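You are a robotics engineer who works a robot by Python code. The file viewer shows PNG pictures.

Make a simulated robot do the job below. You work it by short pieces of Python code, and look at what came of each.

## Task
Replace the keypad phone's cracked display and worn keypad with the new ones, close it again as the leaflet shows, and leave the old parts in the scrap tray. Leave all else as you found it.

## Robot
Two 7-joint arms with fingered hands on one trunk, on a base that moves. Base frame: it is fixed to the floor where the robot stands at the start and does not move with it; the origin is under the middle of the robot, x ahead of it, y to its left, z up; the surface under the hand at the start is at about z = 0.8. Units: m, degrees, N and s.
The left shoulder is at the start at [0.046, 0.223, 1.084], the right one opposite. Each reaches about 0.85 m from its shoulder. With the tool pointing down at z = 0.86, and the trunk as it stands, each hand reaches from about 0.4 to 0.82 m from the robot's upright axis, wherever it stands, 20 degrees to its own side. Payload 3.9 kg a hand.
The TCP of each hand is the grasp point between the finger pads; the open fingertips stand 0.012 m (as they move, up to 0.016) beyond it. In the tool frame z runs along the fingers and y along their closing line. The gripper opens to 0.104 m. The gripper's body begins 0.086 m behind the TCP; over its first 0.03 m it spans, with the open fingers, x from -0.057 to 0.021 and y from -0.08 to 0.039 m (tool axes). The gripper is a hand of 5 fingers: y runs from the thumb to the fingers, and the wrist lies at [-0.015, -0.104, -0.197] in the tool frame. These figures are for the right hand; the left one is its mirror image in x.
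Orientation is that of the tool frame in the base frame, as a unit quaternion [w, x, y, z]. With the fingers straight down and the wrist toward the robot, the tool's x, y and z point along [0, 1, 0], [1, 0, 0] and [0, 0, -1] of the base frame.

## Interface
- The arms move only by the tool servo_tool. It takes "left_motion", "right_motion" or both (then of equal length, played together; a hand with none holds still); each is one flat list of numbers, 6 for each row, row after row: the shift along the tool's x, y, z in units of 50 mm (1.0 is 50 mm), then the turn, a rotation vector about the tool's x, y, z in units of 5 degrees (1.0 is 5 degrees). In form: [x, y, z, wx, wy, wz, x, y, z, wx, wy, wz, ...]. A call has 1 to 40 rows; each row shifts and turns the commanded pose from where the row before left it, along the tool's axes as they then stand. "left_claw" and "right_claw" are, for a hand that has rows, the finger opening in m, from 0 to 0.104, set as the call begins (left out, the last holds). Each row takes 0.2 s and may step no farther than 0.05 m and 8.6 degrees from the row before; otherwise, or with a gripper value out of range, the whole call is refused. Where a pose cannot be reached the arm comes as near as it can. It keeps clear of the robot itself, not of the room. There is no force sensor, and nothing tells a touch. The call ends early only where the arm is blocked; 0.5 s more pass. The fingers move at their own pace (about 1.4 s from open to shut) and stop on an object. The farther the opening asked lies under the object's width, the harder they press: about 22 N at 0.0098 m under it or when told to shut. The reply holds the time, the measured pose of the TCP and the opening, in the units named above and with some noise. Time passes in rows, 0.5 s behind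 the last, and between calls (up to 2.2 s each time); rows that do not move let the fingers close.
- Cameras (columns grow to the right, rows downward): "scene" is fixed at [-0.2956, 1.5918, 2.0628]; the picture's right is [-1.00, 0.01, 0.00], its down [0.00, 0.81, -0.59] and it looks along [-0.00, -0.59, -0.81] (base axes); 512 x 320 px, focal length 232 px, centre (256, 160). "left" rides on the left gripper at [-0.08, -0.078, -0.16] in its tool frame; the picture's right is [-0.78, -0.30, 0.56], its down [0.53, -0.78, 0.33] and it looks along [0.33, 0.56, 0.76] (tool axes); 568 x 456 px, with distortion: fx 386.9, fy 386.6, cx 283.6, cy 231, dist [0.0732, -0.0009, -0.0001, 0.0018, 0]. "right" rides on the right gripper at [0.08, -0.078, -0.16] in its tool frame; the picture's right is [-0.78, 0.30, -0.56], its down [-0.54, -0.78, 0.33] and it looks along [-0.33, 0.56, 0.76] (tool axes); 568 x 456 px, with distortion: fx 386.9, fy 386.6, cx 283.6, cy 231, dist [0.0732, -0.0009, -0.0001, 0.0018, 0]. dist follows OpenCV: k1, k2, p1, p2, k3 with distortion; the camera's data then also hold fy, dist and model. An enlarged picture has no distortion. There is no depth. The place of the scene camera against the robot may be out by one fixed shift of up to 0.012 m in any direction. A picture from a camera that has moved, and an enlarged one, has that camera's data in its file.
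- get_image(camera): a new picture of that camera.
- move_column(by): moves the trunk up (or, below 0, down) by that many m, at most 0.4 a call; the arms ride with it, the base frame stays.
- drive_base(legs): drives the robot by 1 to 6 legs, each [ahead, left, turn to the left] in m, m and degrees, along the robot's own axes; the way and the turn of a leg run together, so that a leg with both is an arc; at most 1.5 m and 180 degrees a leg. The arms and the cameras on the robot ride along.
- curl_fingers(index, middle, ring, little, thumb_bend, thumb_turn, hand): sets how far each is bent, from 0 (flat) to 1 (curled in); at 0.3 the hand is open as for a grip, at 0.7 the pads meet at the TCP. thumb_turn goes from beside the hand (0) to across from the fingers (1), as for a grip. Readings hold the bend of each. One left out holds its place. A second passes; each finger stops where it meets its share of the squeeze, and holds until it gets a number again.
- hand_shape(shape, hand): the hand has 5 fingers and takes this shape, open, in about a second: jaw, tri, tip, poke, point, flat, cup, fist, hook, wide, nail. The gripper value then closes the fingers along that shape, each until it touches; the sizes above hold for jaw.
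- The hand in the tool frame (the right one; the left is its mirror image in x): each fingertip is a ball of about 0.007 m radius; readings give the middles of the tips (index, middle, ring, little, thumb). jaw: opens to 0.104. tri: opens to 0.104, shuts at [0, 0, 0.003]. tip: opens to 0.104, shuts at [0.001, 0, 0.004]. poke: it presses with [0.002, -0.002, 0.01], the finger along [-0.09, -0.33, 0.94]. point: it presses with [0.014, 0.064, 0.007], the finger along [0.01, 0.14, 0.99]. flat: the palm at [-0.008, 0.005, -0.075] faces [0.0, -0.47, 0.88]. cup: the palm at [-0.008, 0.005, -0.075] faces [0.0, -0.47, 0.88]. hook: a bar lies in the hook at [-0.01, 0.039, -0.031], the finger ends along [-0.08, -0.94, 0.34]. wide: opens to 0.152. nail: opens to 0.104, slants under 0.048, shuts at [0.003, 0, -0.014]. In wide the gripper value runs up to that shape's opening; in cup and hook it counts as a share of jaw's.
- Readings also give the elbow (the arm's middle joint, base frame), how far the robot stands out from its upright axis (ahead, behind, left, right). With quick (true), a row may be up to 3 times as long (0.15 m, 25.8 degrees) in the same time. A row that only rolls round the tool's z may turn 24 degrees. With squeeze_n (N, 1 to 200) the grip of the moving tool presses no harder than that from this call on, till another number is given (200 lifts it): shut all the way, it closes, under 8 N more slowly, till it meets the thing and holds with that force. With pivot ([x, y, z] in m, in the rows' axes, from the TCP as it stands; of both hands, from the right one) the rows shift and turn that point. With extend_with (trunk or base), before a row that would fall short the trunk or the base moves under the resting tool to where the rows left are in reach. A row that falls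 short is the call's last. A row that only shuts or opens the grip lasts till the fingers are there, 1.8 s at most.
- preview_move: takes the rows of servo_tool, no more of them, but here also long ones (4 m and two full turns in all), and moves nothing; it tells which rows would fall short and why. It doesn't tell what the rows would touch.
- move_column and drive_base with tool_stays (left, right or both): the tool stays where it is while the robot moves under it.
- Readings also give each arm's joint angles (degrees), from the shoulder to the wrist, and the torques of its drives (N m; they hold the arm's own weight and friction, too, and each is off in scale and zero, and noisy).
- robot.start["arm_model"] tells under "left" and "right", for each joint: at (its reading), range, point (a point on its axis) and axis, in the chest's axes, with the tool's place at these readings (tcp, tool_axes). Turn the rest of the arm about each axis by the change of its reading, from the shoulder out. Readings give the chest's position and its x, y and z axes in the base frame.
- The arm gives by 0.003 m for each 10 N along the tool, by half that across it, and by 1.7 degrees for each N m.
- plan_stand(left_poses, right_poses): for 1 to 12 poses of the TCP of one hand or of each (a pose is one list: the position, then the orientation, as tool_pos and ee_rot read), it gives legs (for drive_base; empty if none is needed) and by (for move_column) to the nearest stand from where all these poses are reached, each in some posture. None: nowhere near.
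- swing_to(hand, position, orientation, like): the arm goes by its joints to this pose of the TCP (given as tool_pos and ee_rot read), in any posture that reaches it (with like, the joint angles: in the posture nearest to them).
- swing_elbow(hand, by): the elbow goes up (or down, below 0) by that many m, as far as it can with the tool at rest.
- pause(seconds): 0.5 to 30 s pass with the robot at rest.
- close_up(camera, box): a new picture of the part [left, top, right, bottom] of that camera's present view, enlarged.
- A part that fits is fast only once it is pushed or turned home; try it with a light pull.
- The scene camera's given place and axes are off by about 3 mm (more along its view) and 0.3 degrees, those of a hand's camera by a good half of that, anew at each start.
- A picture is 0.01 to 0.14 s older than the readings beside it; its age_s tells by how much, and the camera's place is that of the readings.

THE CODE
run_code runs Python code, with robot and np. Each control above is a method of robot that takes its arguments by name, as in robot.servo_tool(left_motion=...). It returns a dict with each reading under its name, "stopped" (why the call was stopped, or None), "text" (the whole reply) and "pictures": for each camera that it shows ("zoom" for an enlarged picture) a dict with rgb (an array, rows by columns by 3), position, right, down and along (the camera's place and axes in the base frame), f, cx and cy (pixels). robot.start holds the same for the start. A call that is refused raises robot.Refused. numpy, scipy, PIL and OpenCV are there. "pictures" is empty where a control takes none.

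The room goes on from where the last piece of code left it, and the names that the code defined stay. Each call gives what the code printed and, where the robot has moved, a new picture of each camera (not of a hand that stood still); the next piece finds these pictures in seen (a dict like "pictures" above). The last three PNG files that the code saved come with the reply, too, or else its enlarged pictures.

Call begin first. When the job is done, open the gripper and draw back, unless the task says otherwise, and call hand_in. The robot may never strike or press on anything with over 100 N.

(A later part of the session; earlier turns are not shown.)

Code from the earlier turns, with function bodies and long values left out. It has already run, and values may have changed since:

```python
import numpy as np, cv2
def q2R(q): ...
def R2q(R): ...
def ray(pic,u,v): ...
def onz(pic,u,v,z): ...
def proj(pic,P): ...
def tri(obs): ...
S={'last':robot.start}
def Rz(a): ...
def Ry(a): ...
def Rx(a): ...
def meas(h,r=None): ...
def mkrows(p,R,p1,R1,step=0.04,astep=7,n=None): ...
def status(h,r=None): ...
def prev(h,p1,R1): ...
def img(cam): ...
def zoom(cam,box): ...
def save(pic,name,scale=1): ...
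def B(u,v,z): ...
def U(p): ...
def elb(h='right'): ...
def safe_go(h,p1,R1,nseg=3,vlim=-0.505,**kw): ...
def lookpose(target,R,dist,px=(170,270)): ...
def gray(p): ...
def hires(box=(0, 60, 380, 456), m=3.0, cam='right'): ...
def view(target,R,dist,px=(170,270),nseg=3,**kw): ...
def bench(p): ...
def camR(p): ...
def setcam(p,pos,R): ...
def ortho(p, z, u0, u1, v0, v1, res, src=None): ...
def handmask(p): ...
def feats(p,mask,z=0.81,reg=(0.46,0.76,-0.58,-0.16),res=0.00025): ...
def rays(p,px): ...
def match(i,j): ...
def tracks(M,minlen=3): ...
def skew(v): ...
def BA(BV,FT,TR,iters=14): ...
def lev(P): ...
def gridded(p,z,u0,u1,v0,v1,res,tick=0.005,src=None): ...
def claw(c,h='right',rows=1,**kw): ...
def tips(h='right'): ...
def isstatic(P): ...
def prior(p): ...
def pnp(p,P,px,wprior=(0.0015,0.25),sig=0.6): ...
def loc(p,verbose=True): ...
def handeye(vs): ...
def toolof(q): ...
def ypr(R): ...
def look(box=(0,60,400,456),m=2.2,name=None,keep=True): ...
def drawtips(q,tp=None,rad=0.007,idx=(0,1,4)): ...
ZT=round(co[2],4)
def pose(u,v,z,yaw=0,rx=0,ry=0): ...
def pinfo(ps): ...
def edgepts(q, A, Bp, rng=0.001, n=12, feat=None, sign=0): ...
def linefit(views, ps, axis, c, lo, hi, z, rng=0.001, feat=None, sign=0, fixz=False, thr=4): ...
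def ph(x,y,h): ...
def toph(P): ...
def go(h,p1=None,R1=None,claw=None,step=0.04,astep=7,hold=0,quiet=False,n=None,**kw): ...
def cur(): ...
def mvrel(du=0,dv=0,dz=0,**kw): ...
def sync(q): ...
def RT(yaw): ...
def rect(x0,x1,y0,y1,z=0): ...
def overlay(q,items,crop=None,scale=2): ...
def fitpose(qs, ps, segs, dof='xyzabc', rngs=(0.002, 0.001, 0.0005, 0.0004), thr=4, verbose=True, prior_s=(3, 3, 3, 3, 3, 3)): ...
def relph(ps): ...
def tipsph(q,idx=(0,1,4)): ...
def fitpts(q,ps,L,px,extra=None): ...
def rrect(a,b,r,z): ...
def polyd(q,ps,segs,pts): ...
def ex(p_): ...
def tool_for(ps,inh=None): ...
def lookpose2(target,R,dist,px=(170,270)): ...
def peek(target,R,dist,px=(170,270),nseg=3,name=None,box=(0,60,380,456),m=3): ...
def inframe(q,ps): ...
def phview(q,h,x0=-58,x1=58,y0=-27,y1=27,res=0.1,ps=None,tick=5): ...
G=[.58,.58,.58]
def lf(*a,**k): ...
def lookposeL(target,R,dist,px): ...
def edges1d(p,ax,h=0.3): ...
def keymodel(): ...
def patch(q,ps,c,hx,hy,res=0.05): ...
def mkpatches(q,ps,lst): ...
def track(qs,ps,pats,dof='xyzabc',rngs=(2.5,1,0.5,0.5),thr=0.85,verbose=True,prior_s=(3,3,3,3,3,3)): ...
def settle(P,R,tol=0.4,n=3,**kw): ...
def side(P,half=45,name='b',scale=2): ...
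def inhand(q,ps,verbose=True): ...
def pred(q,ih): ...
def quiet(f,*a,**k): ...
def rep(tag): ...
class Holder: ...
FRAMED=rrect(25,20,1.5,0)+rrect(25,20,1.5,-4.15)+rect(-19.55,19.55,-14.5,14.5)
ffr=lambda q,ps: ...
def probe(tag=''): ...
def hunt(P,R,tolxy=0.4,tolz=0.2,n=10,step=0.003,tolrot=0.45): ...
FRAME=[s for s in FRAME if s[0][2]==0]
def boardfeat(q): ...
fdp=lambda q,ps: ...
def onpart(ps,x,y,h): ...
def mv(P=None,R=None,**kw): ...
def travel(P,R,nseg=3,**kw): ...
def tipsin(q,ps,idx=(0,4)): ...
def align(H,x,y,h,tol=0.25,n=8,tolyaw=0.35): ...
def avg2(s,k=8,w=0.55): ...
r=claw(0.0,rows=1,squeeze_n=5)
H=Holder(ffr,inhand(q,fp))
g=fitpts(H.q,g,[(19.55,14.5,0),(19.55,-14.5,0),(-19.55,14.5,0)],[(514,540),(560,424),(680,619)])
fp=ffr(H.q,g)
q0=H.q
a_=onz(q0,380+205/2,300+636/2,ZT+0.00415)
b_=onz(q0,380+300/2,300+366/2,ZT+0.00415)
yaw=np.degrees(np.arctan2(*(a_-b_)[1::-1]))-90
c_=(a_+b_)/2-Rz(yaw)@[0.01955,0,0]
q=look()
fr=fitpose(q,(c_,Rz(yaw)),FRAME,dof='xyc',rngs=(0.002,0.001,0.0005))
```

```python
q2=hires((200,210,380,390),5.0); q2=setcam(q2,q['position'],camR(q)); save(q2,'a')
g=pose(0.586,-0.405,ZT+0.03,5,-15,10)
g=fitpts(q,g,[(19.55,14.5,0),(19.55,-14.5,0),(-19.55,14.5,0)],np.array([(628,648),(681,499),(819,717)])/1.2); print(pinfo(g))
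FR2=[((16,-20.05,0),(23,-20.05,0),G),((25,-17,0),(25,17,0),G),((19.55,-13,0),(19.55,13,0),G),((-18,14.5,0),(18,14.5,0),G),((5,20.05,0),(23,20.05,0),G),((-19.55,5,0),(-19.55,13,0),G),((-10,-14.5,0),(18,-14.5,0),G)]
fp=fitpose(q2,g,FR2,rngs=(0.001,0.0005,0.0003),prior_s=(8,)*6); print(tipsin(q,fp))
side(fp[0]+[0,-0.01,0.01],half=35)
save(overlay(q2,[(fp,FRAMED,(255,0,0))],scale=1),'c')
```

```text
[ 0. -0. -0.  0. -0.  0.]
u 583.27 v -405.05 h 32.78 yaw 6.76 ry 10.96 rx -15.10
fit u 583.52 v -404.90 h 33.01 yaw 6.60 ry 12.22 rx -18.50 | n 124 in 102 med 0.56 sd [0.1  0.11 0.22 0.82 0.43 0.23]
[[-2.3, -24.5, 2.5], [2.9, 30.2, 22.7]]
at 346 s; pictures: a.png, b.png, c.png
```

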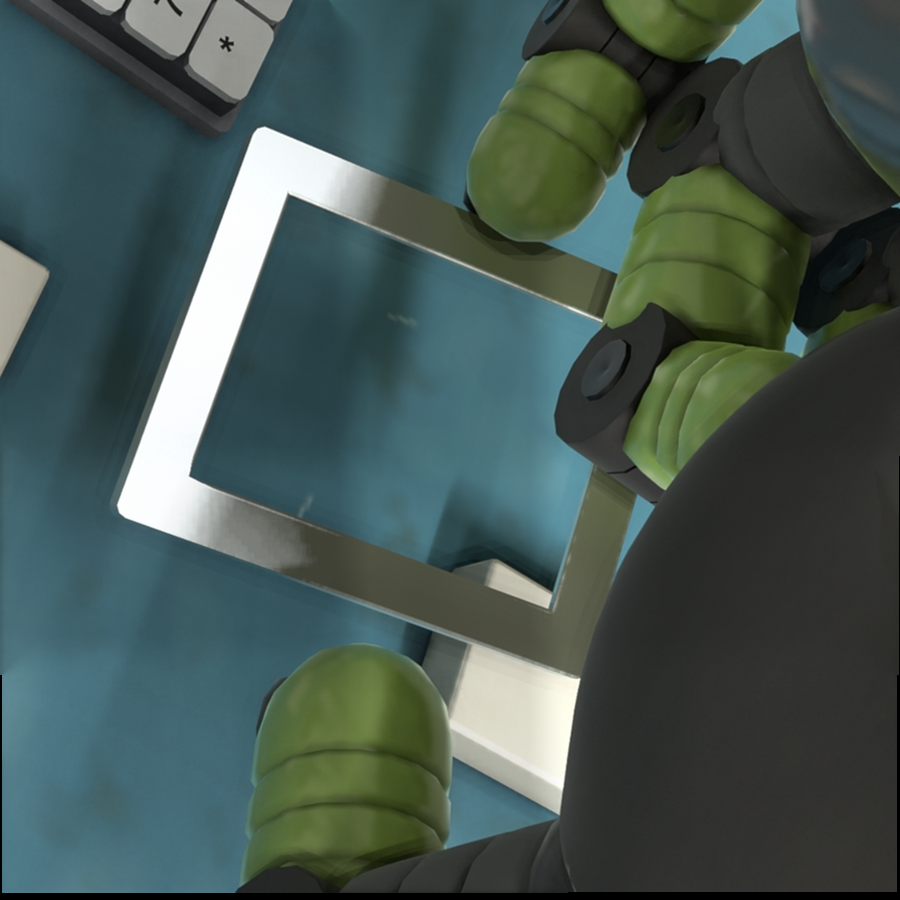

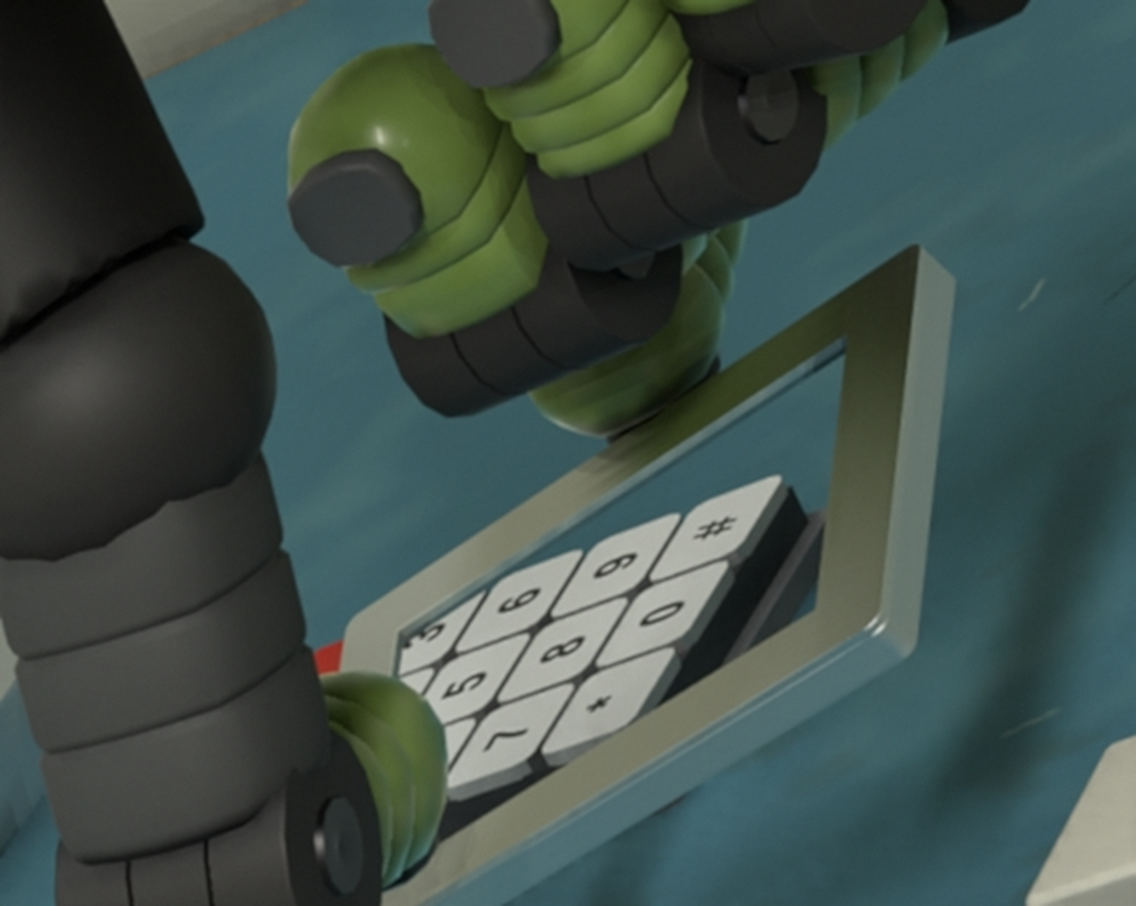

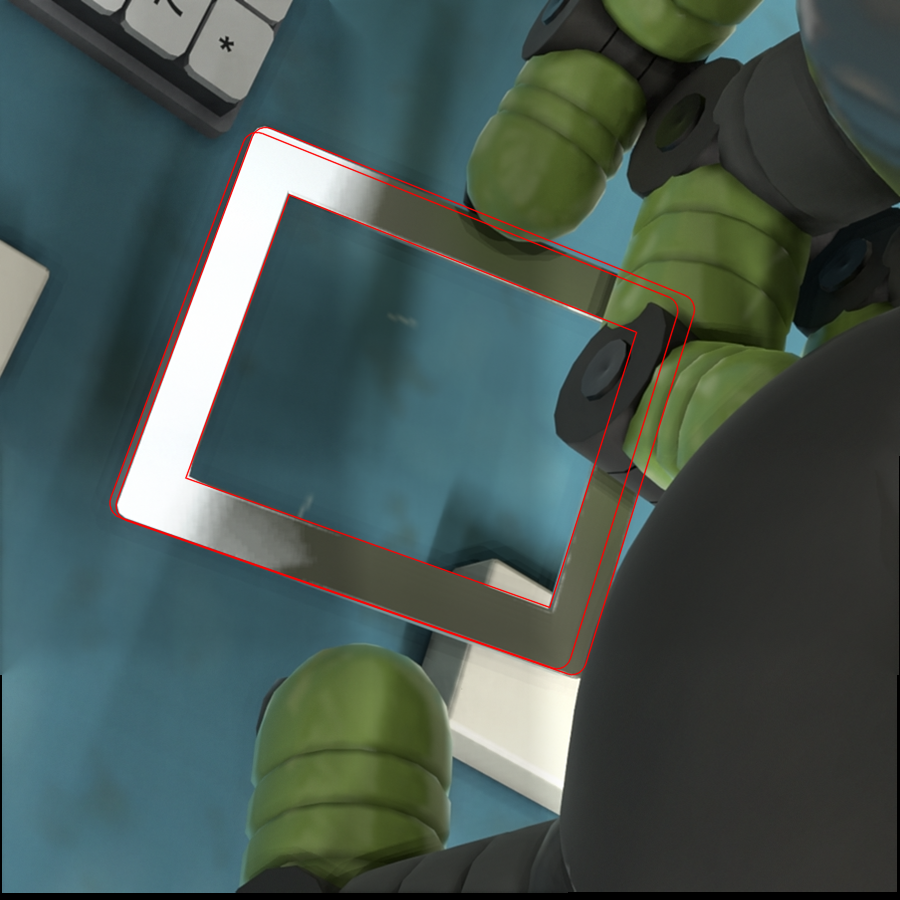

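```python
ffr2=lambda q,ps:fitpose(q,ps,FRAME+[((-10,-14.5,0),(18,-14.5,0),G)][:0],rngs=(0.003,0.0015,0.0007,0.0004,0.0003),prior_s=(6,)*6)
P,R=cur(); mv(P+[0.0025,-0.003,-0.014],Rz(-5)@R,step=0.004,astep=2,hold=1); side(np.array([0.585,-0.405,ZT+0.01]),name='c')
P,R=cur(); mv(np.r_[P[:2],ZT-0.0055],step=0.003,hold=1); print(S['last']['right_joint torques'])
q=look(name='a'); side(np.array([0.585,-0.405,ZT+0.005]));
```

```text
[8.91, 6.92, 6.53, -1.45, -0.3, -0.24, 0.1]
loc: 28/42 inliers, med 0.55 px, corr [-0.55 -0.11  0.34 -0.01  0.01 -0.07]
tool by vision [ 585.75 -401.86  797.23] [-9.452e+01 -4.200e-01 -4.000e-02] | read [ 584.9 -401.8  798.5] [-9.458e+01 -2.300e-01 -3.000e-02] | cmd [ 587.5 -401.   795.4] [-9.424e+01 -2.200e-01 -4.000e-02]
at 349 s; pictures: scene, right, c.png, a.png, b.png
```

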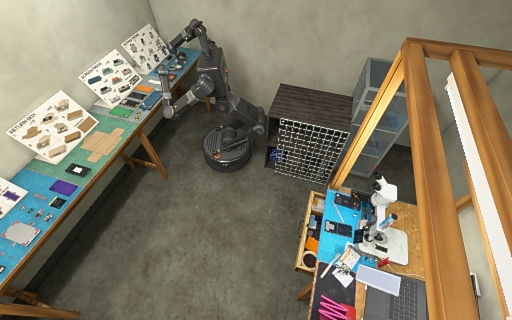

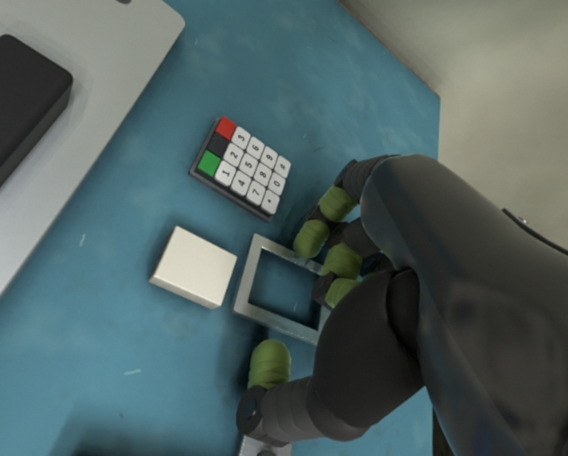

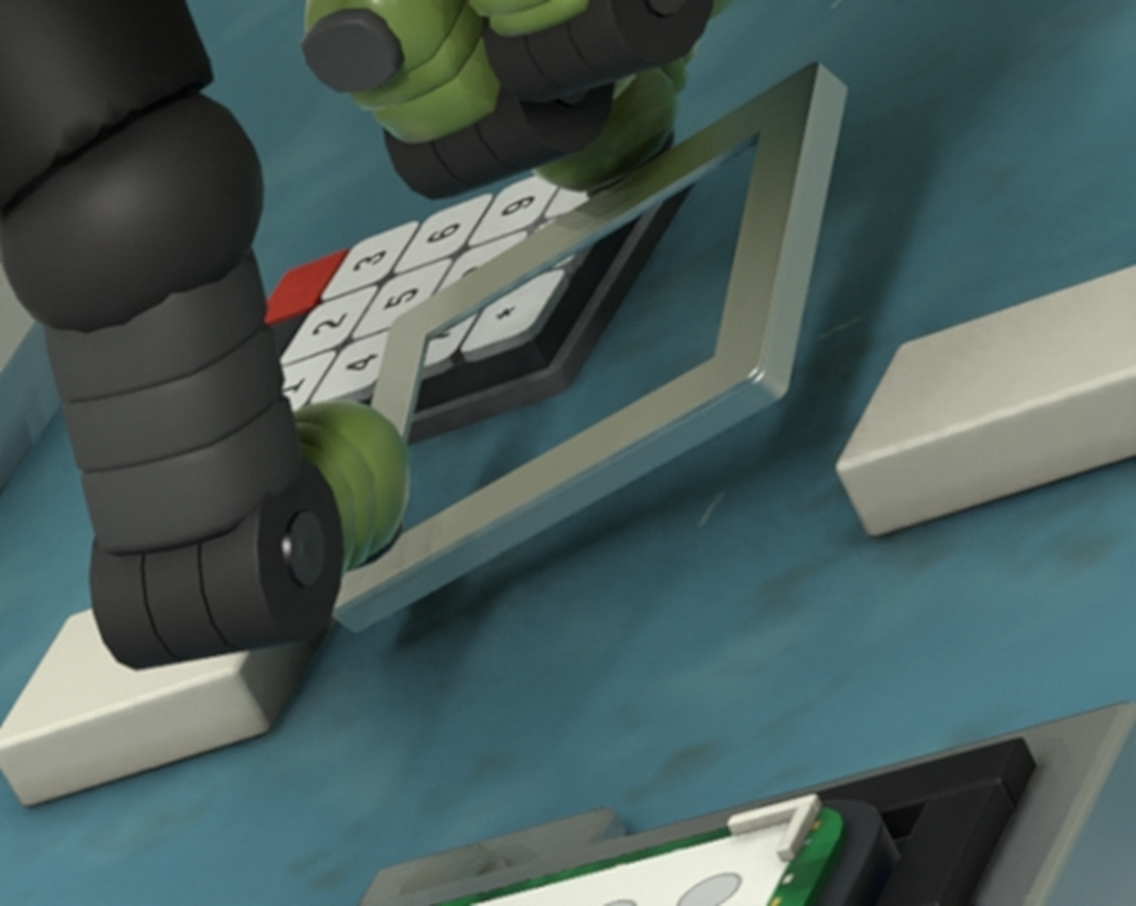

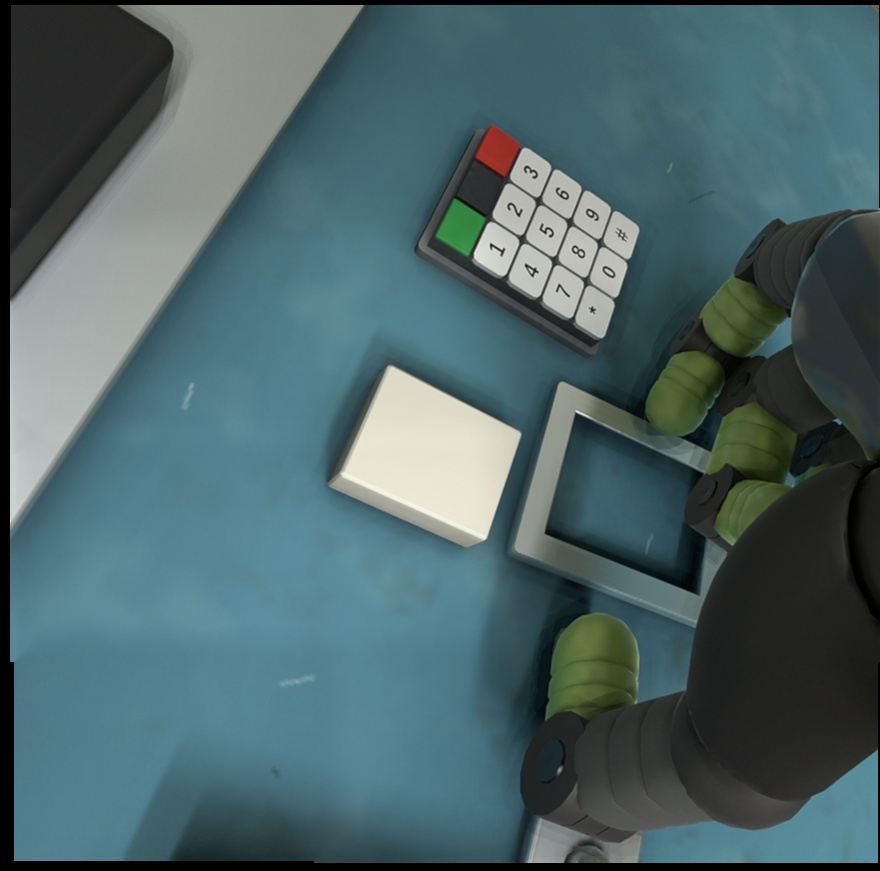

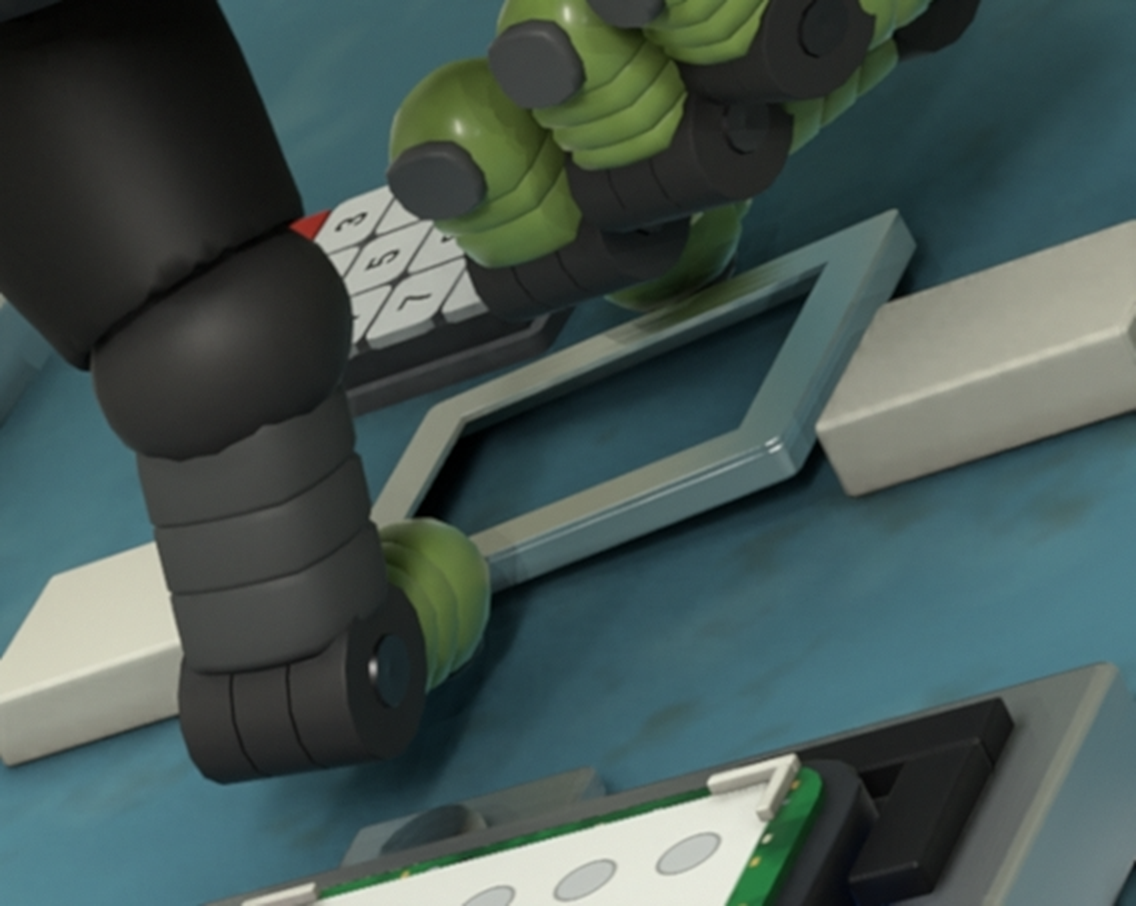

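```python
def frame_from(q,px):
    g=fitpts(q,pose(0.586,-0.407,ZT+0.005,0),[(19.55,14.5,0),(19.55,-14.5,0),(-19.55,14.5,0)],px); return ffr2(q,g)
fp=frame_from(q,[(546,533),(577,412),(700,595)]); print(tipsin(q,fp))
mvrel(0,-3,1.2,step=0.0015,hold=1); print(S['last']['right_joint torques'])
q=look(); fp=ffr2(q,(fp[0]+[0,-0.0015,0],fp[1])); print(tipsin(q,fp))
save(overlay(q,[(fp,FRAMED,(255,0,0))],(380,300,880,800),2),'a'); side(np.array([0.585,-0.405,ZT+0.005]));
```

```text
[ 0.  0. -0. -0. -0.  0.]
fit u 584.67 v -407.59 h 5.15 yaw 2.77 ry 3.34 rx 0.76 | n 100 in 96 med 0.17 sd [0.12 0.12 0.24 0.21 0.13 0.07]
[[-1.1, -23.6, 6.2], [5.4, 35.3, 5.5]]
[9.53, 5.71, 6.34, -2.09, -0.28, -0.78, 0.07]
loc: 27/38 inliers, med 0.60 px, corr [-0.19 -0.05 -0.07 -0.07  0.01  0.01]
tool by vision [ 586.86 -403.04  798.26] [-9.442e+01 -3.900e-01  6.000e-02] | read [ 587.3 -402.5  799.3] [-94.47  -0.37   0.19] | cmd [ 587.5 -404.   796.6] [-9.424e+01 -2.200e-01 -4.000e-02]
fit u 584.36 v -409.69 h 4.88 yaw 5.67 ry 3.83 rx 0.10 | n 97 in 91 med 0.19 sd [0.13 0.12 0.26 0.24 0.15 0.08]
[[-1.8, -22.6, 6.6], [8.5, 35.6, 7.5]]
at 350 s; pictures: scene, a.png, b.png
```

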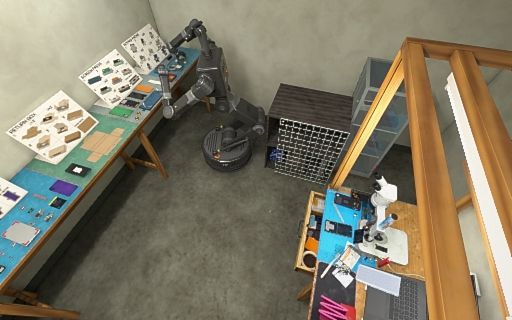

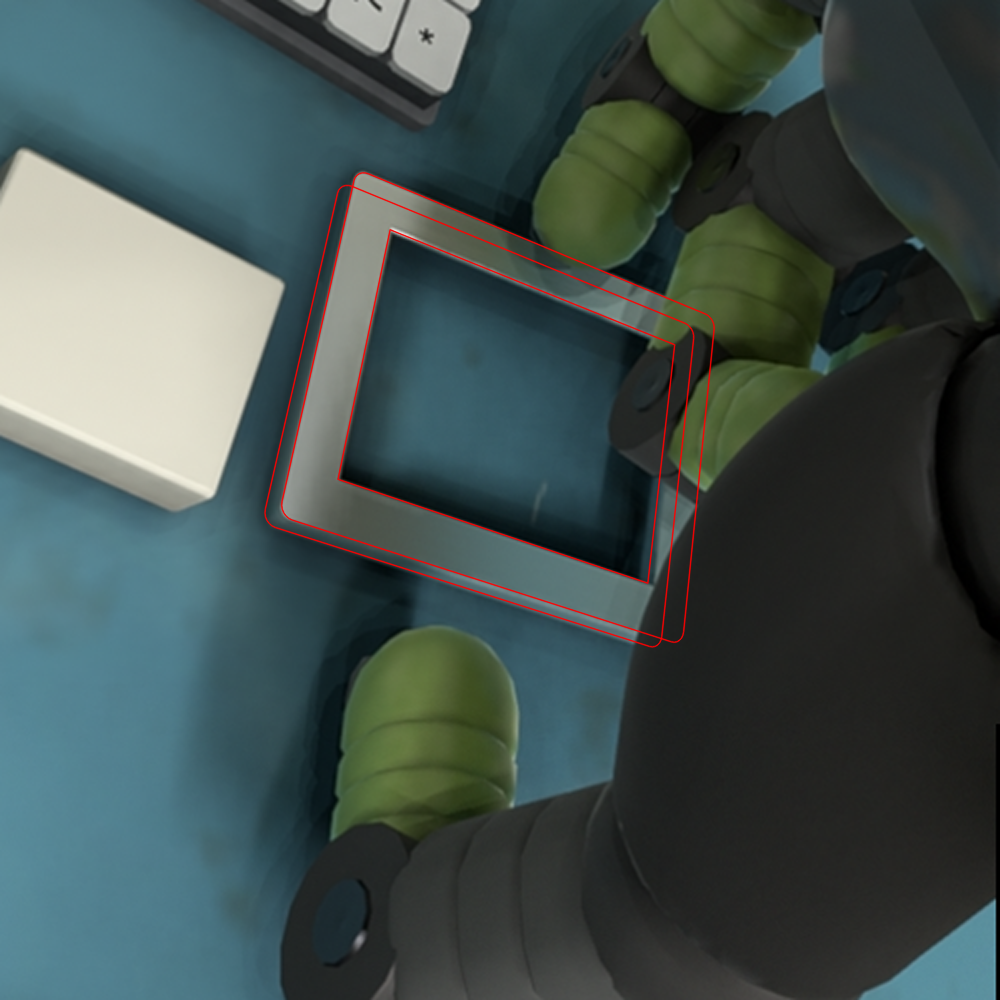

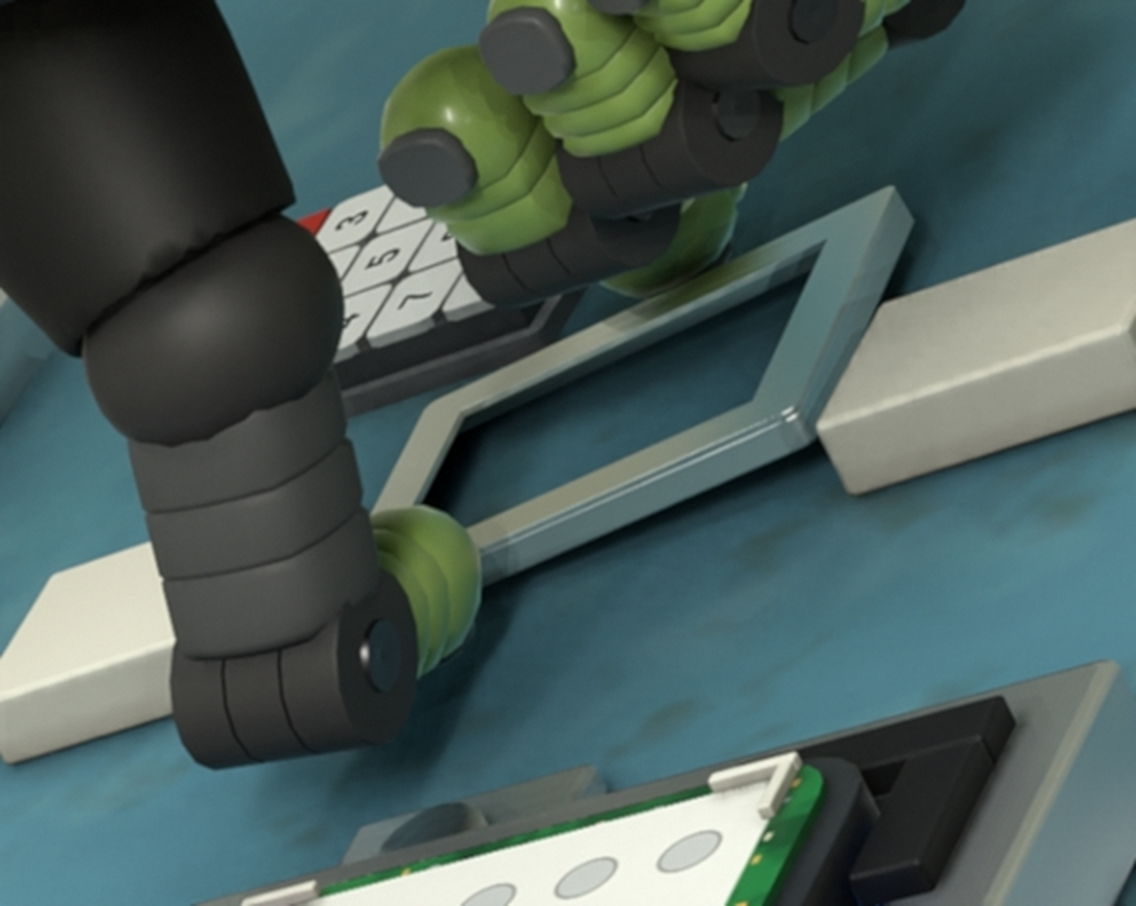

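```python
mvrel(1.5,0,2.0,step=0.002,hold=1)
mvrel(0,-3.5,0,claw=0.038,hold=2); mvrel(0,-3.5,0,claw=0.031,hold=2)
q=look(); fp=ffr2(q,(fp[0]+[0.0015,0,0.001],fp[1])); print(tipsin(q,fp),S['last']['right_joint torques'],S['last']['right_finger_gap'])
save(overlay(q,[(fp,FRAMED,(255,0,0))],(380,300,880,800),2),'a'); side(np.array([0.585,-0.405,ZT+0.005]));
```

```text
loc: 31/41 inliers, med 0.70 px, corr [ 0.9   0.69  0.6  -0.16 -0.03  0.02]
tool by vision [ 587.59 -410.42  799.37] [-9.451e+01 -5.100e-01  9.000e-02] | read [ 588.  -410.1  799.2] [-94.58  -0.38   0.3 ] | cmd [ 589.  -411.   798.6] [-9.424e+01 -2.200e-01 -4.000e-02]
fit u 588.80 v -405.58 h 10.31 yaw 8.23 ry 1.52 rx -1.20 | n 70 in 65 med 0.27 sd [0.15 0.13 0.32 0.43 0.24 0.2 ]
[[-3.8, -24.4, 1.0], [4.9, 15.5, 3.4]] [9.58, 7.14, 7.11, -1.81, -0.38, -0.64, 0.09] 0.0277
at 353 s; pictures: scene, right, a.png, b.png
```

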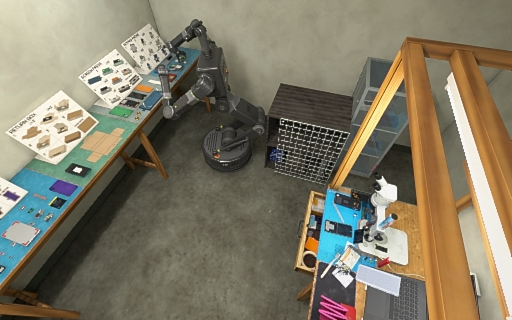

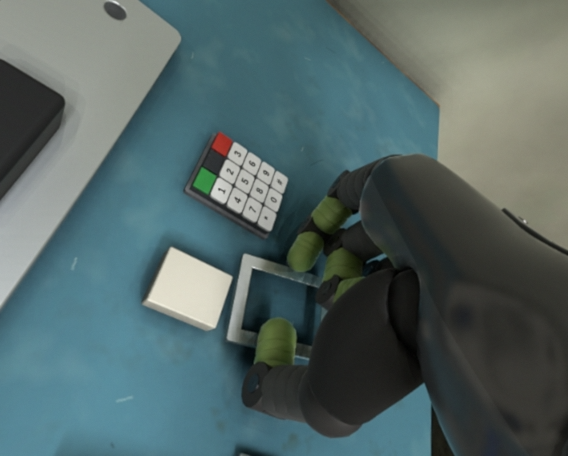

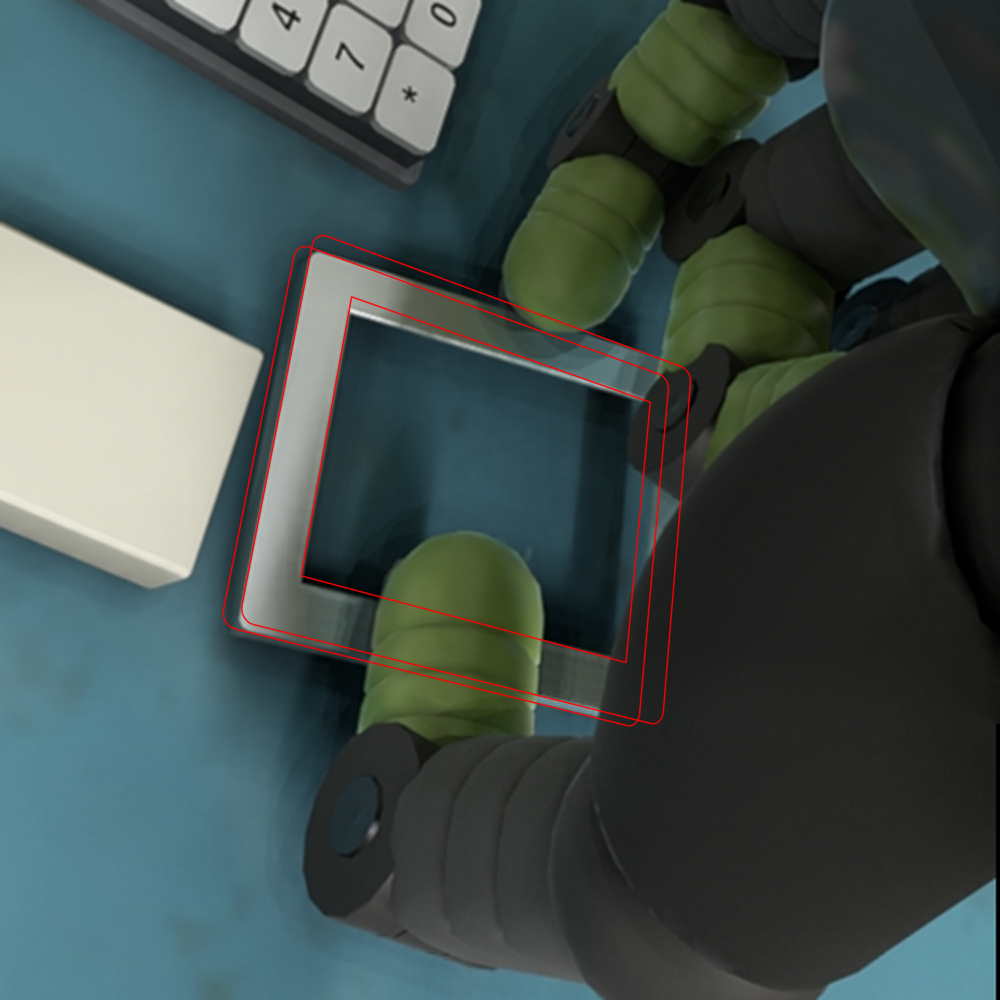

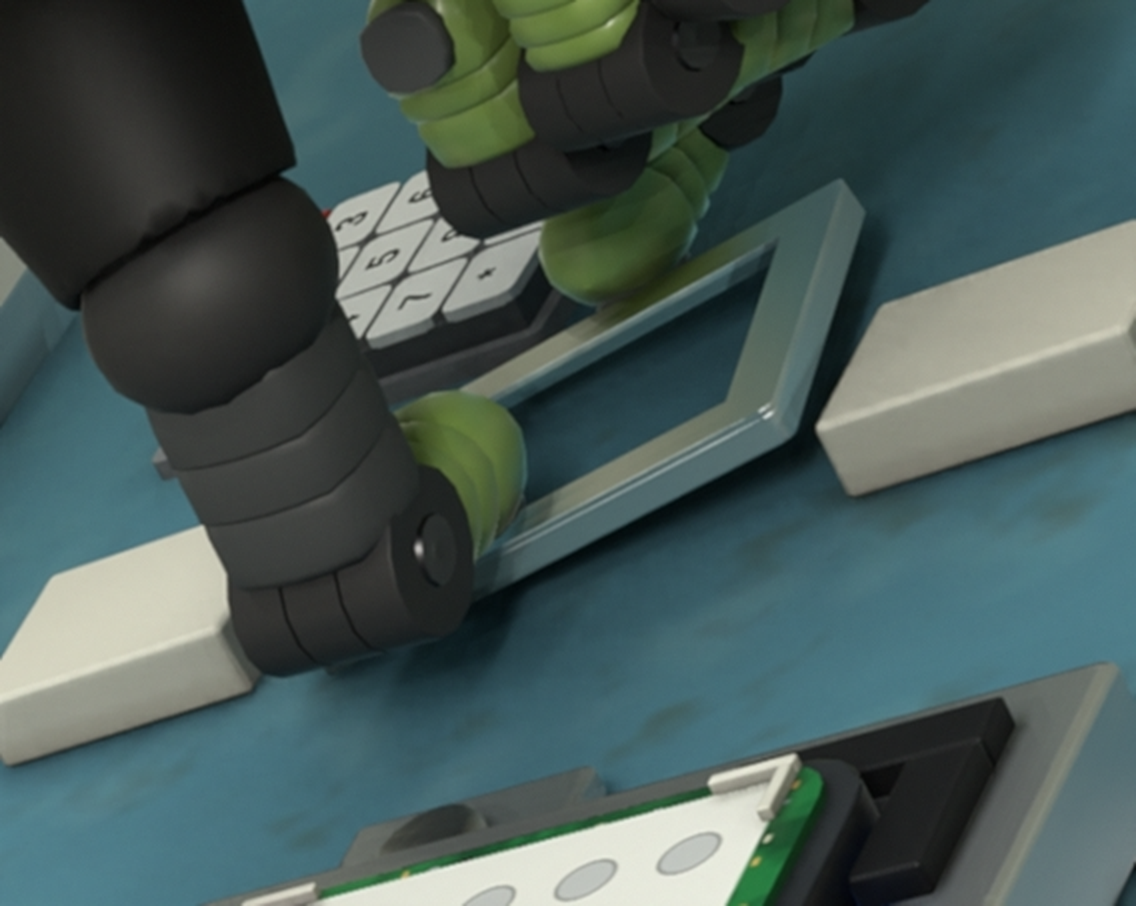

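```python
sync(q); P,R=cur(); piv_=P+R@tips()[0]; Rr=Rx(-4.5)
mv(piv_+Rr@(P-piv_)+[0,0,-0.0016],Rr@R,step=0.001,astep=1.5,hold=1); print(S['last']['right_joint torques'])
q=look(); fp=ffr2(q,pose(0.586,-0.407,ZT+0.0045,8)); print(tipsin(q,fp))
save(overlay(q,[(fp,FRAMED,(255,0,0))],(380,300,880,800),2),'c')
mvrel(0,-4,0,claw=0.039,step=0.002,hold=2); print(S['last']['right_joint torques'],S['last']['right_finger_gap'])
q=look(); fp=ffr2(q,fp); print(tipsin(q,fp))
save(overlay(q,[(fp,FRAMED,(255,0,0))],(380,300,880,800),2),'a'); side(np.array([0.585,-0.405,ZT+0.005]));
```

```text
[8.21, 5.62, 4.9, -1.74, -0.36, -0.71, 0.09]
loc: 28/40 inliers, med 0.61 px, corr [-0.92  0.38 -0.16 -0.04 -0.05  0.01]
tool by vision [ 587.57 -411.68  797.51] [-9.444e+01  6.000e-02 -4.410e+00] | read [ 588.  -411.6  798.6] [-9.451e+01  7.000e-02 -4.270e+00] | cmd [ 589.  -412.1  795.5] [-94.28  -0.2   -4.54]
fit u 586.23 v -406.74 h 5.39 yaw 9.14 ry 0.19 rx -4.01 | n 86 in 81 med 0.15 sd [0.1  0.1  0.2  0.21 0.13 0.07]
[[-2.0, -24.3, 4.2], [6.3, 15.9, 7.1]]
[8.23, 5.78, 6.13, -0.6, 0.2, 0.19, -0.01] 0.0399
loc: 29/42 inliers, med 0.57 px, corr [-0.49 -0.63  0.34 -0.03 -0.07  0.1 ]
tool by vision [ 587.62 -417.08  798.64] [-9.452e+01 -1.000e-02 -4.440e+00] | read [ 588.1 -417.3  798.9] [-9.45e+01 -5.00e-02 -4.28e+00] | cmd [ 589.  -416.1  795.5] [-94.28  -0.2   -4.54]
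fit u 586.34 v -406.38 h 4.16 yaw 9.08 ry 0.14 rx -1.07 | n 92 in 88 med 0.15 sd [0.1  0.09 0.19 0.2  0.1  0.07]
[[-6.1, -36.2, 8.7], [6.8, 15.6, 7.2]]
at 356 s; pictures: scene, right, c.png, a.png, b.png
```

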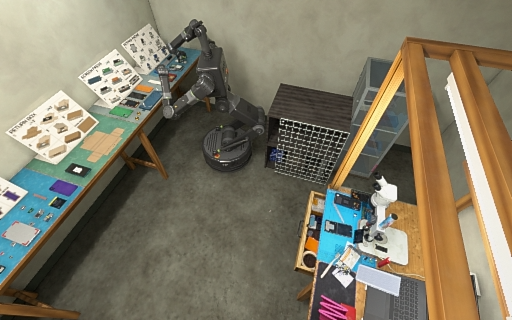

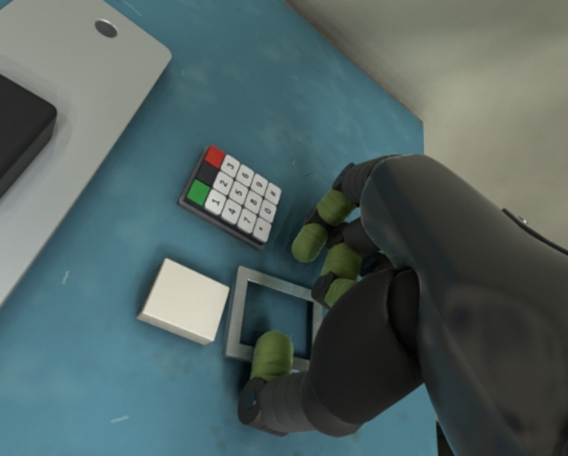

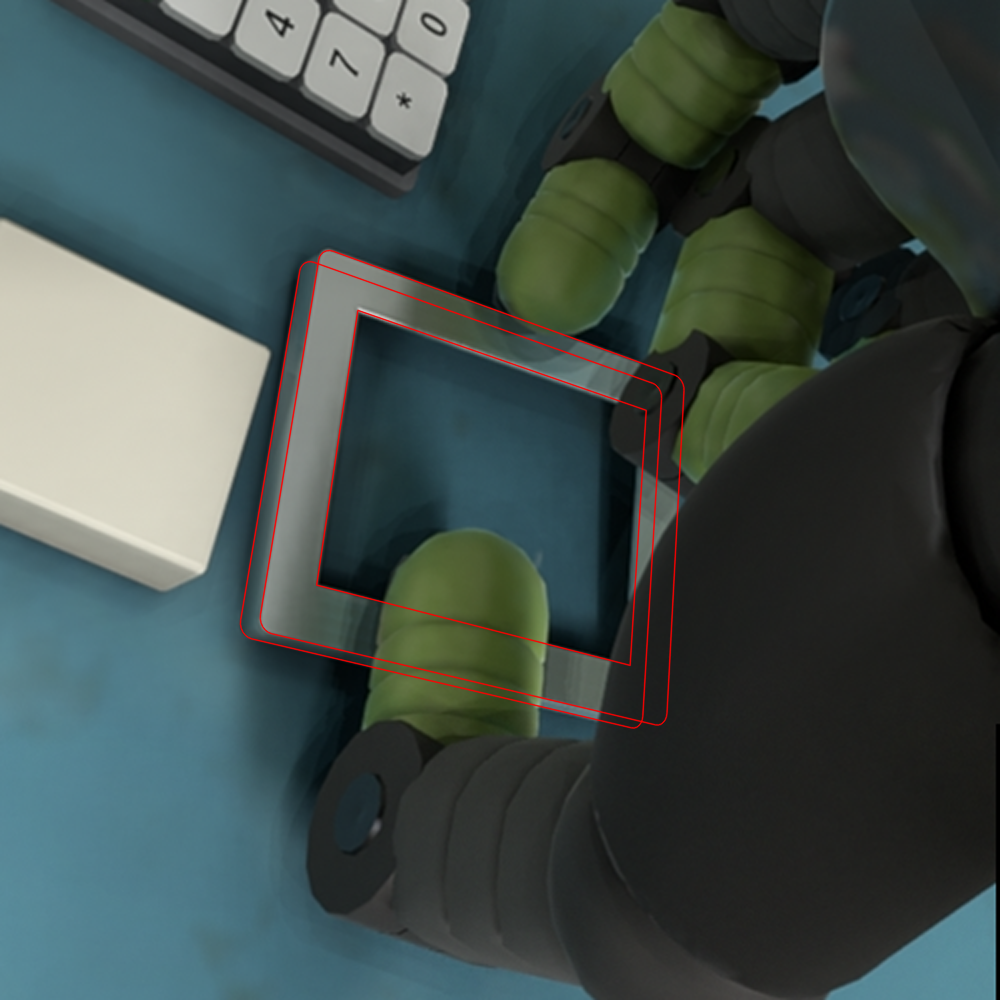

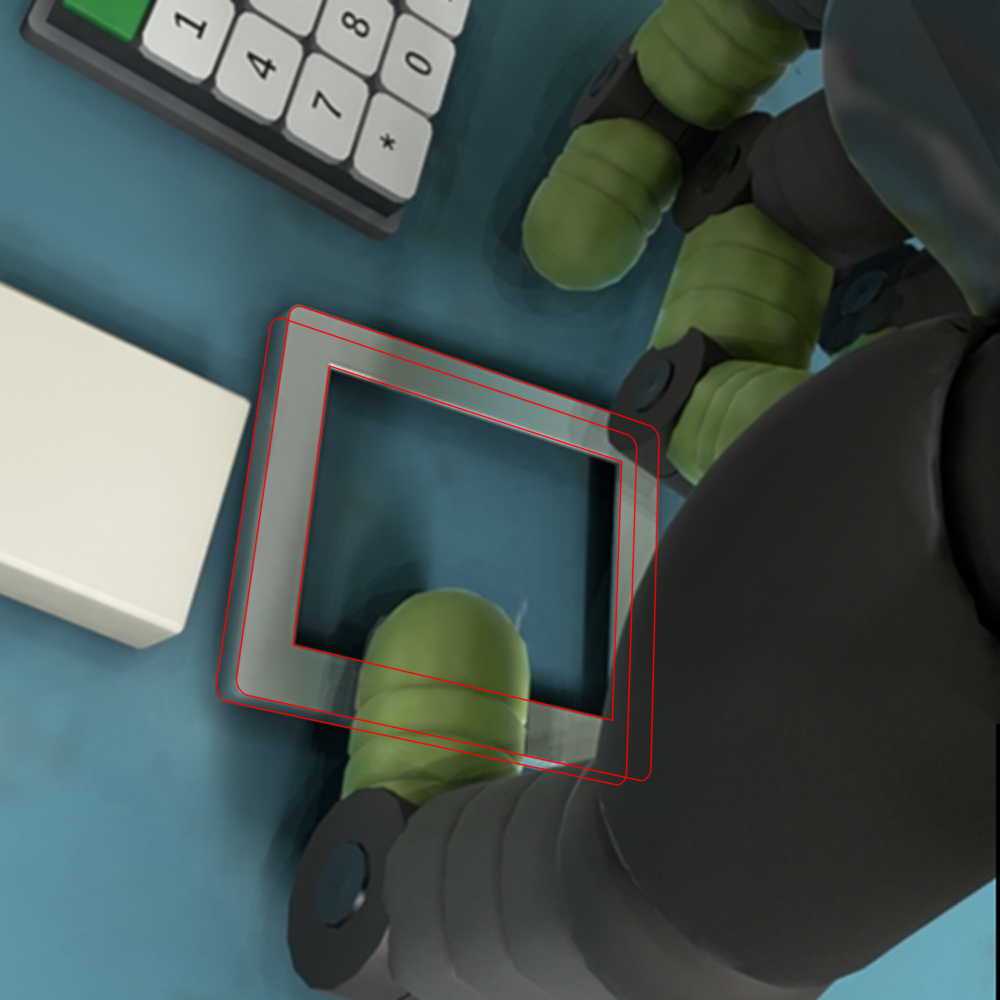

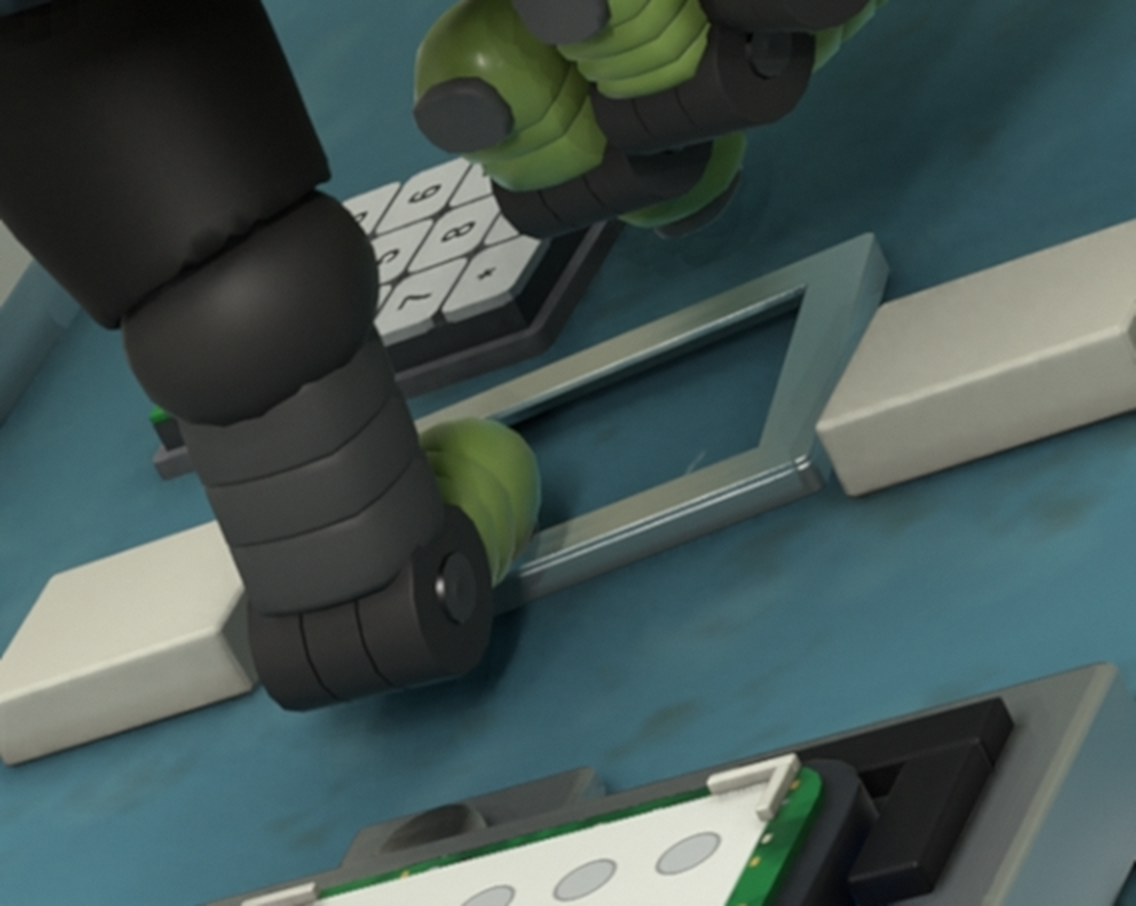

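```python
mvrel(dz=8,step=0.002); mvrel(dz=14,step=0.007,hold=1)
mv(onpart(fp,-1.0,0,16),RT(-90+9),claw=0.043,step=0.005,astep=4,hold=2)
q=look(); sync(q); fr=fitpose(q,(np.r_[fp[0][:2],ZT+0.00415],Rz(9)),FRAME,dof='xyc',rngs=(0.002,0.001,0.0005)); fitpose(q,fr,FRAME); print(tipsin(q,fr))
save(overlay(q,[(fr,FRAMED,(255,0,0))],scale=1.2),'a')
```

```text
loc: 31/48 inliers, med 0.39 px, corr [ 0.01 -0.39  0.59  0.09 -0.02  0.05]
tool by vision [ 585.98 -407.45  816.9 ] [-80.84   0.25  -0.18] | read [ 586.7 -406.2  815.8] [-8.092e+01  1.400e-01 -8.000e-02] | cmd [ 586.7 -407.1  816.1] [-80.73   0.29  -0.13]
fit u 586.80 v -404.32 h 4.15 yaw 9.35 ry 0.00 rx 0.00 | n 110 in 110 med 0.14 sd [0.01 0.02 0.06]
fit u 586.78 v -404.36 h 4.08 yaw 9.34 ry 0.16 rx -0.10 | n 110 in 110 med 0.10 sd [0.08 0.12 0.24 0.18 0.15 0.06]
[[-0.1, -32.3, 26.4], [-0.2, 25.6, 27.1]]
at 359 s; pictures: scene, right, a.png
```

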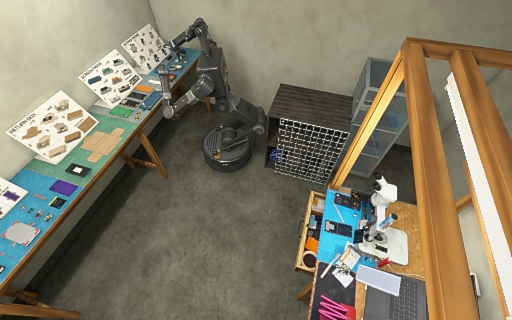

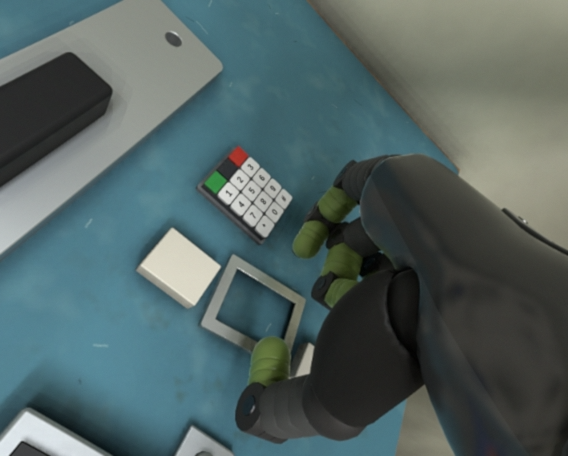

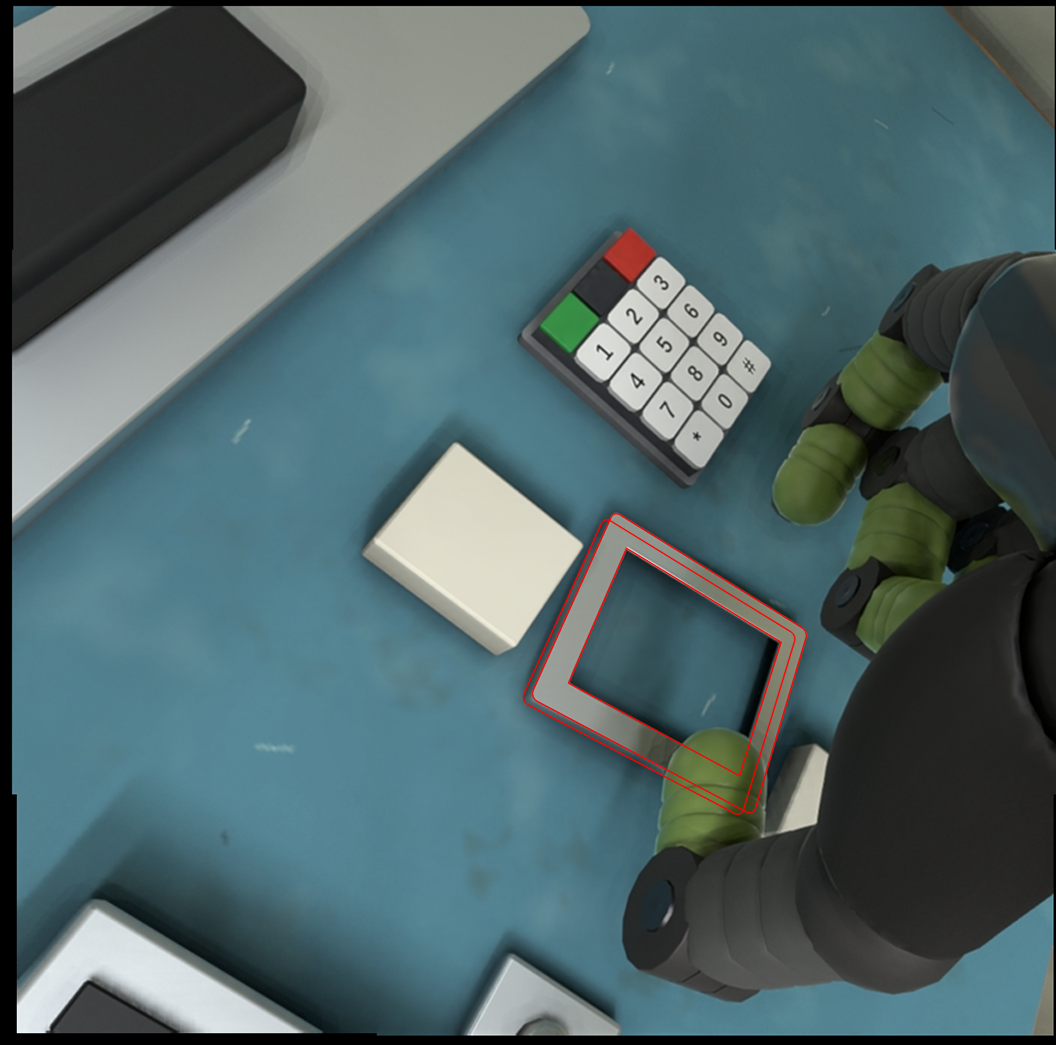

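```python
Rg=RT(-90+9.35)
claw(0.042,rows=2)
q=hunt(onpart(fr,-1.6,0.3,-3.0),Rg,tolxy=0.6,tolz=0.8); print(tipsin(q,fr),S['last']['right_joint torques'])
mv(onpart(fr,-1.6,0.3,-6.9),hold=1,step=0.002); q=look(); print(tipsin(q,fr),S['last']['right_joint torques'],(toolof(q)[0][2]-ZT)*1000)
save(overlay(q,[(fr,FRAMED,(255,0,0))],(380,300,880,800),2),'a'); side(fr[0]);
```

```text
try 0 [-0.16  0.56  0.62] [-0.22 -0.21 -0.28] 23
[[-0.5, -28.5, 8.0], [-0.5, 29.4, 8.8]] [8.58, 8.05, 7.9, -1.71, -0.4, -0.59, 0.15]
loc: 23/32 inliers, med 0.73 px, corr [-0.98  0.28  0.41  0.06 -0.    0.02]
tool by vision [ 585.52 -405.23  794.68] [-80.91   0.26  -0.23] | read [ 584.7 -405.2  794.3] [-8.104e+01  1.400e-01 -8.000e-02] | cmd [ 586.1 -404.5  792.6] [-8.054e+01  4.000e-02  5.000e-02]
[[-0.2, -30.0, 4.2], [-0.2, 27.9, 4.9]] [8.75, 6.97, 7.16, -1.71, -0.46, -0.58, 0.07] -6.216018563720893
at 363 s; pictures: scene, right, a.png, b.png
```

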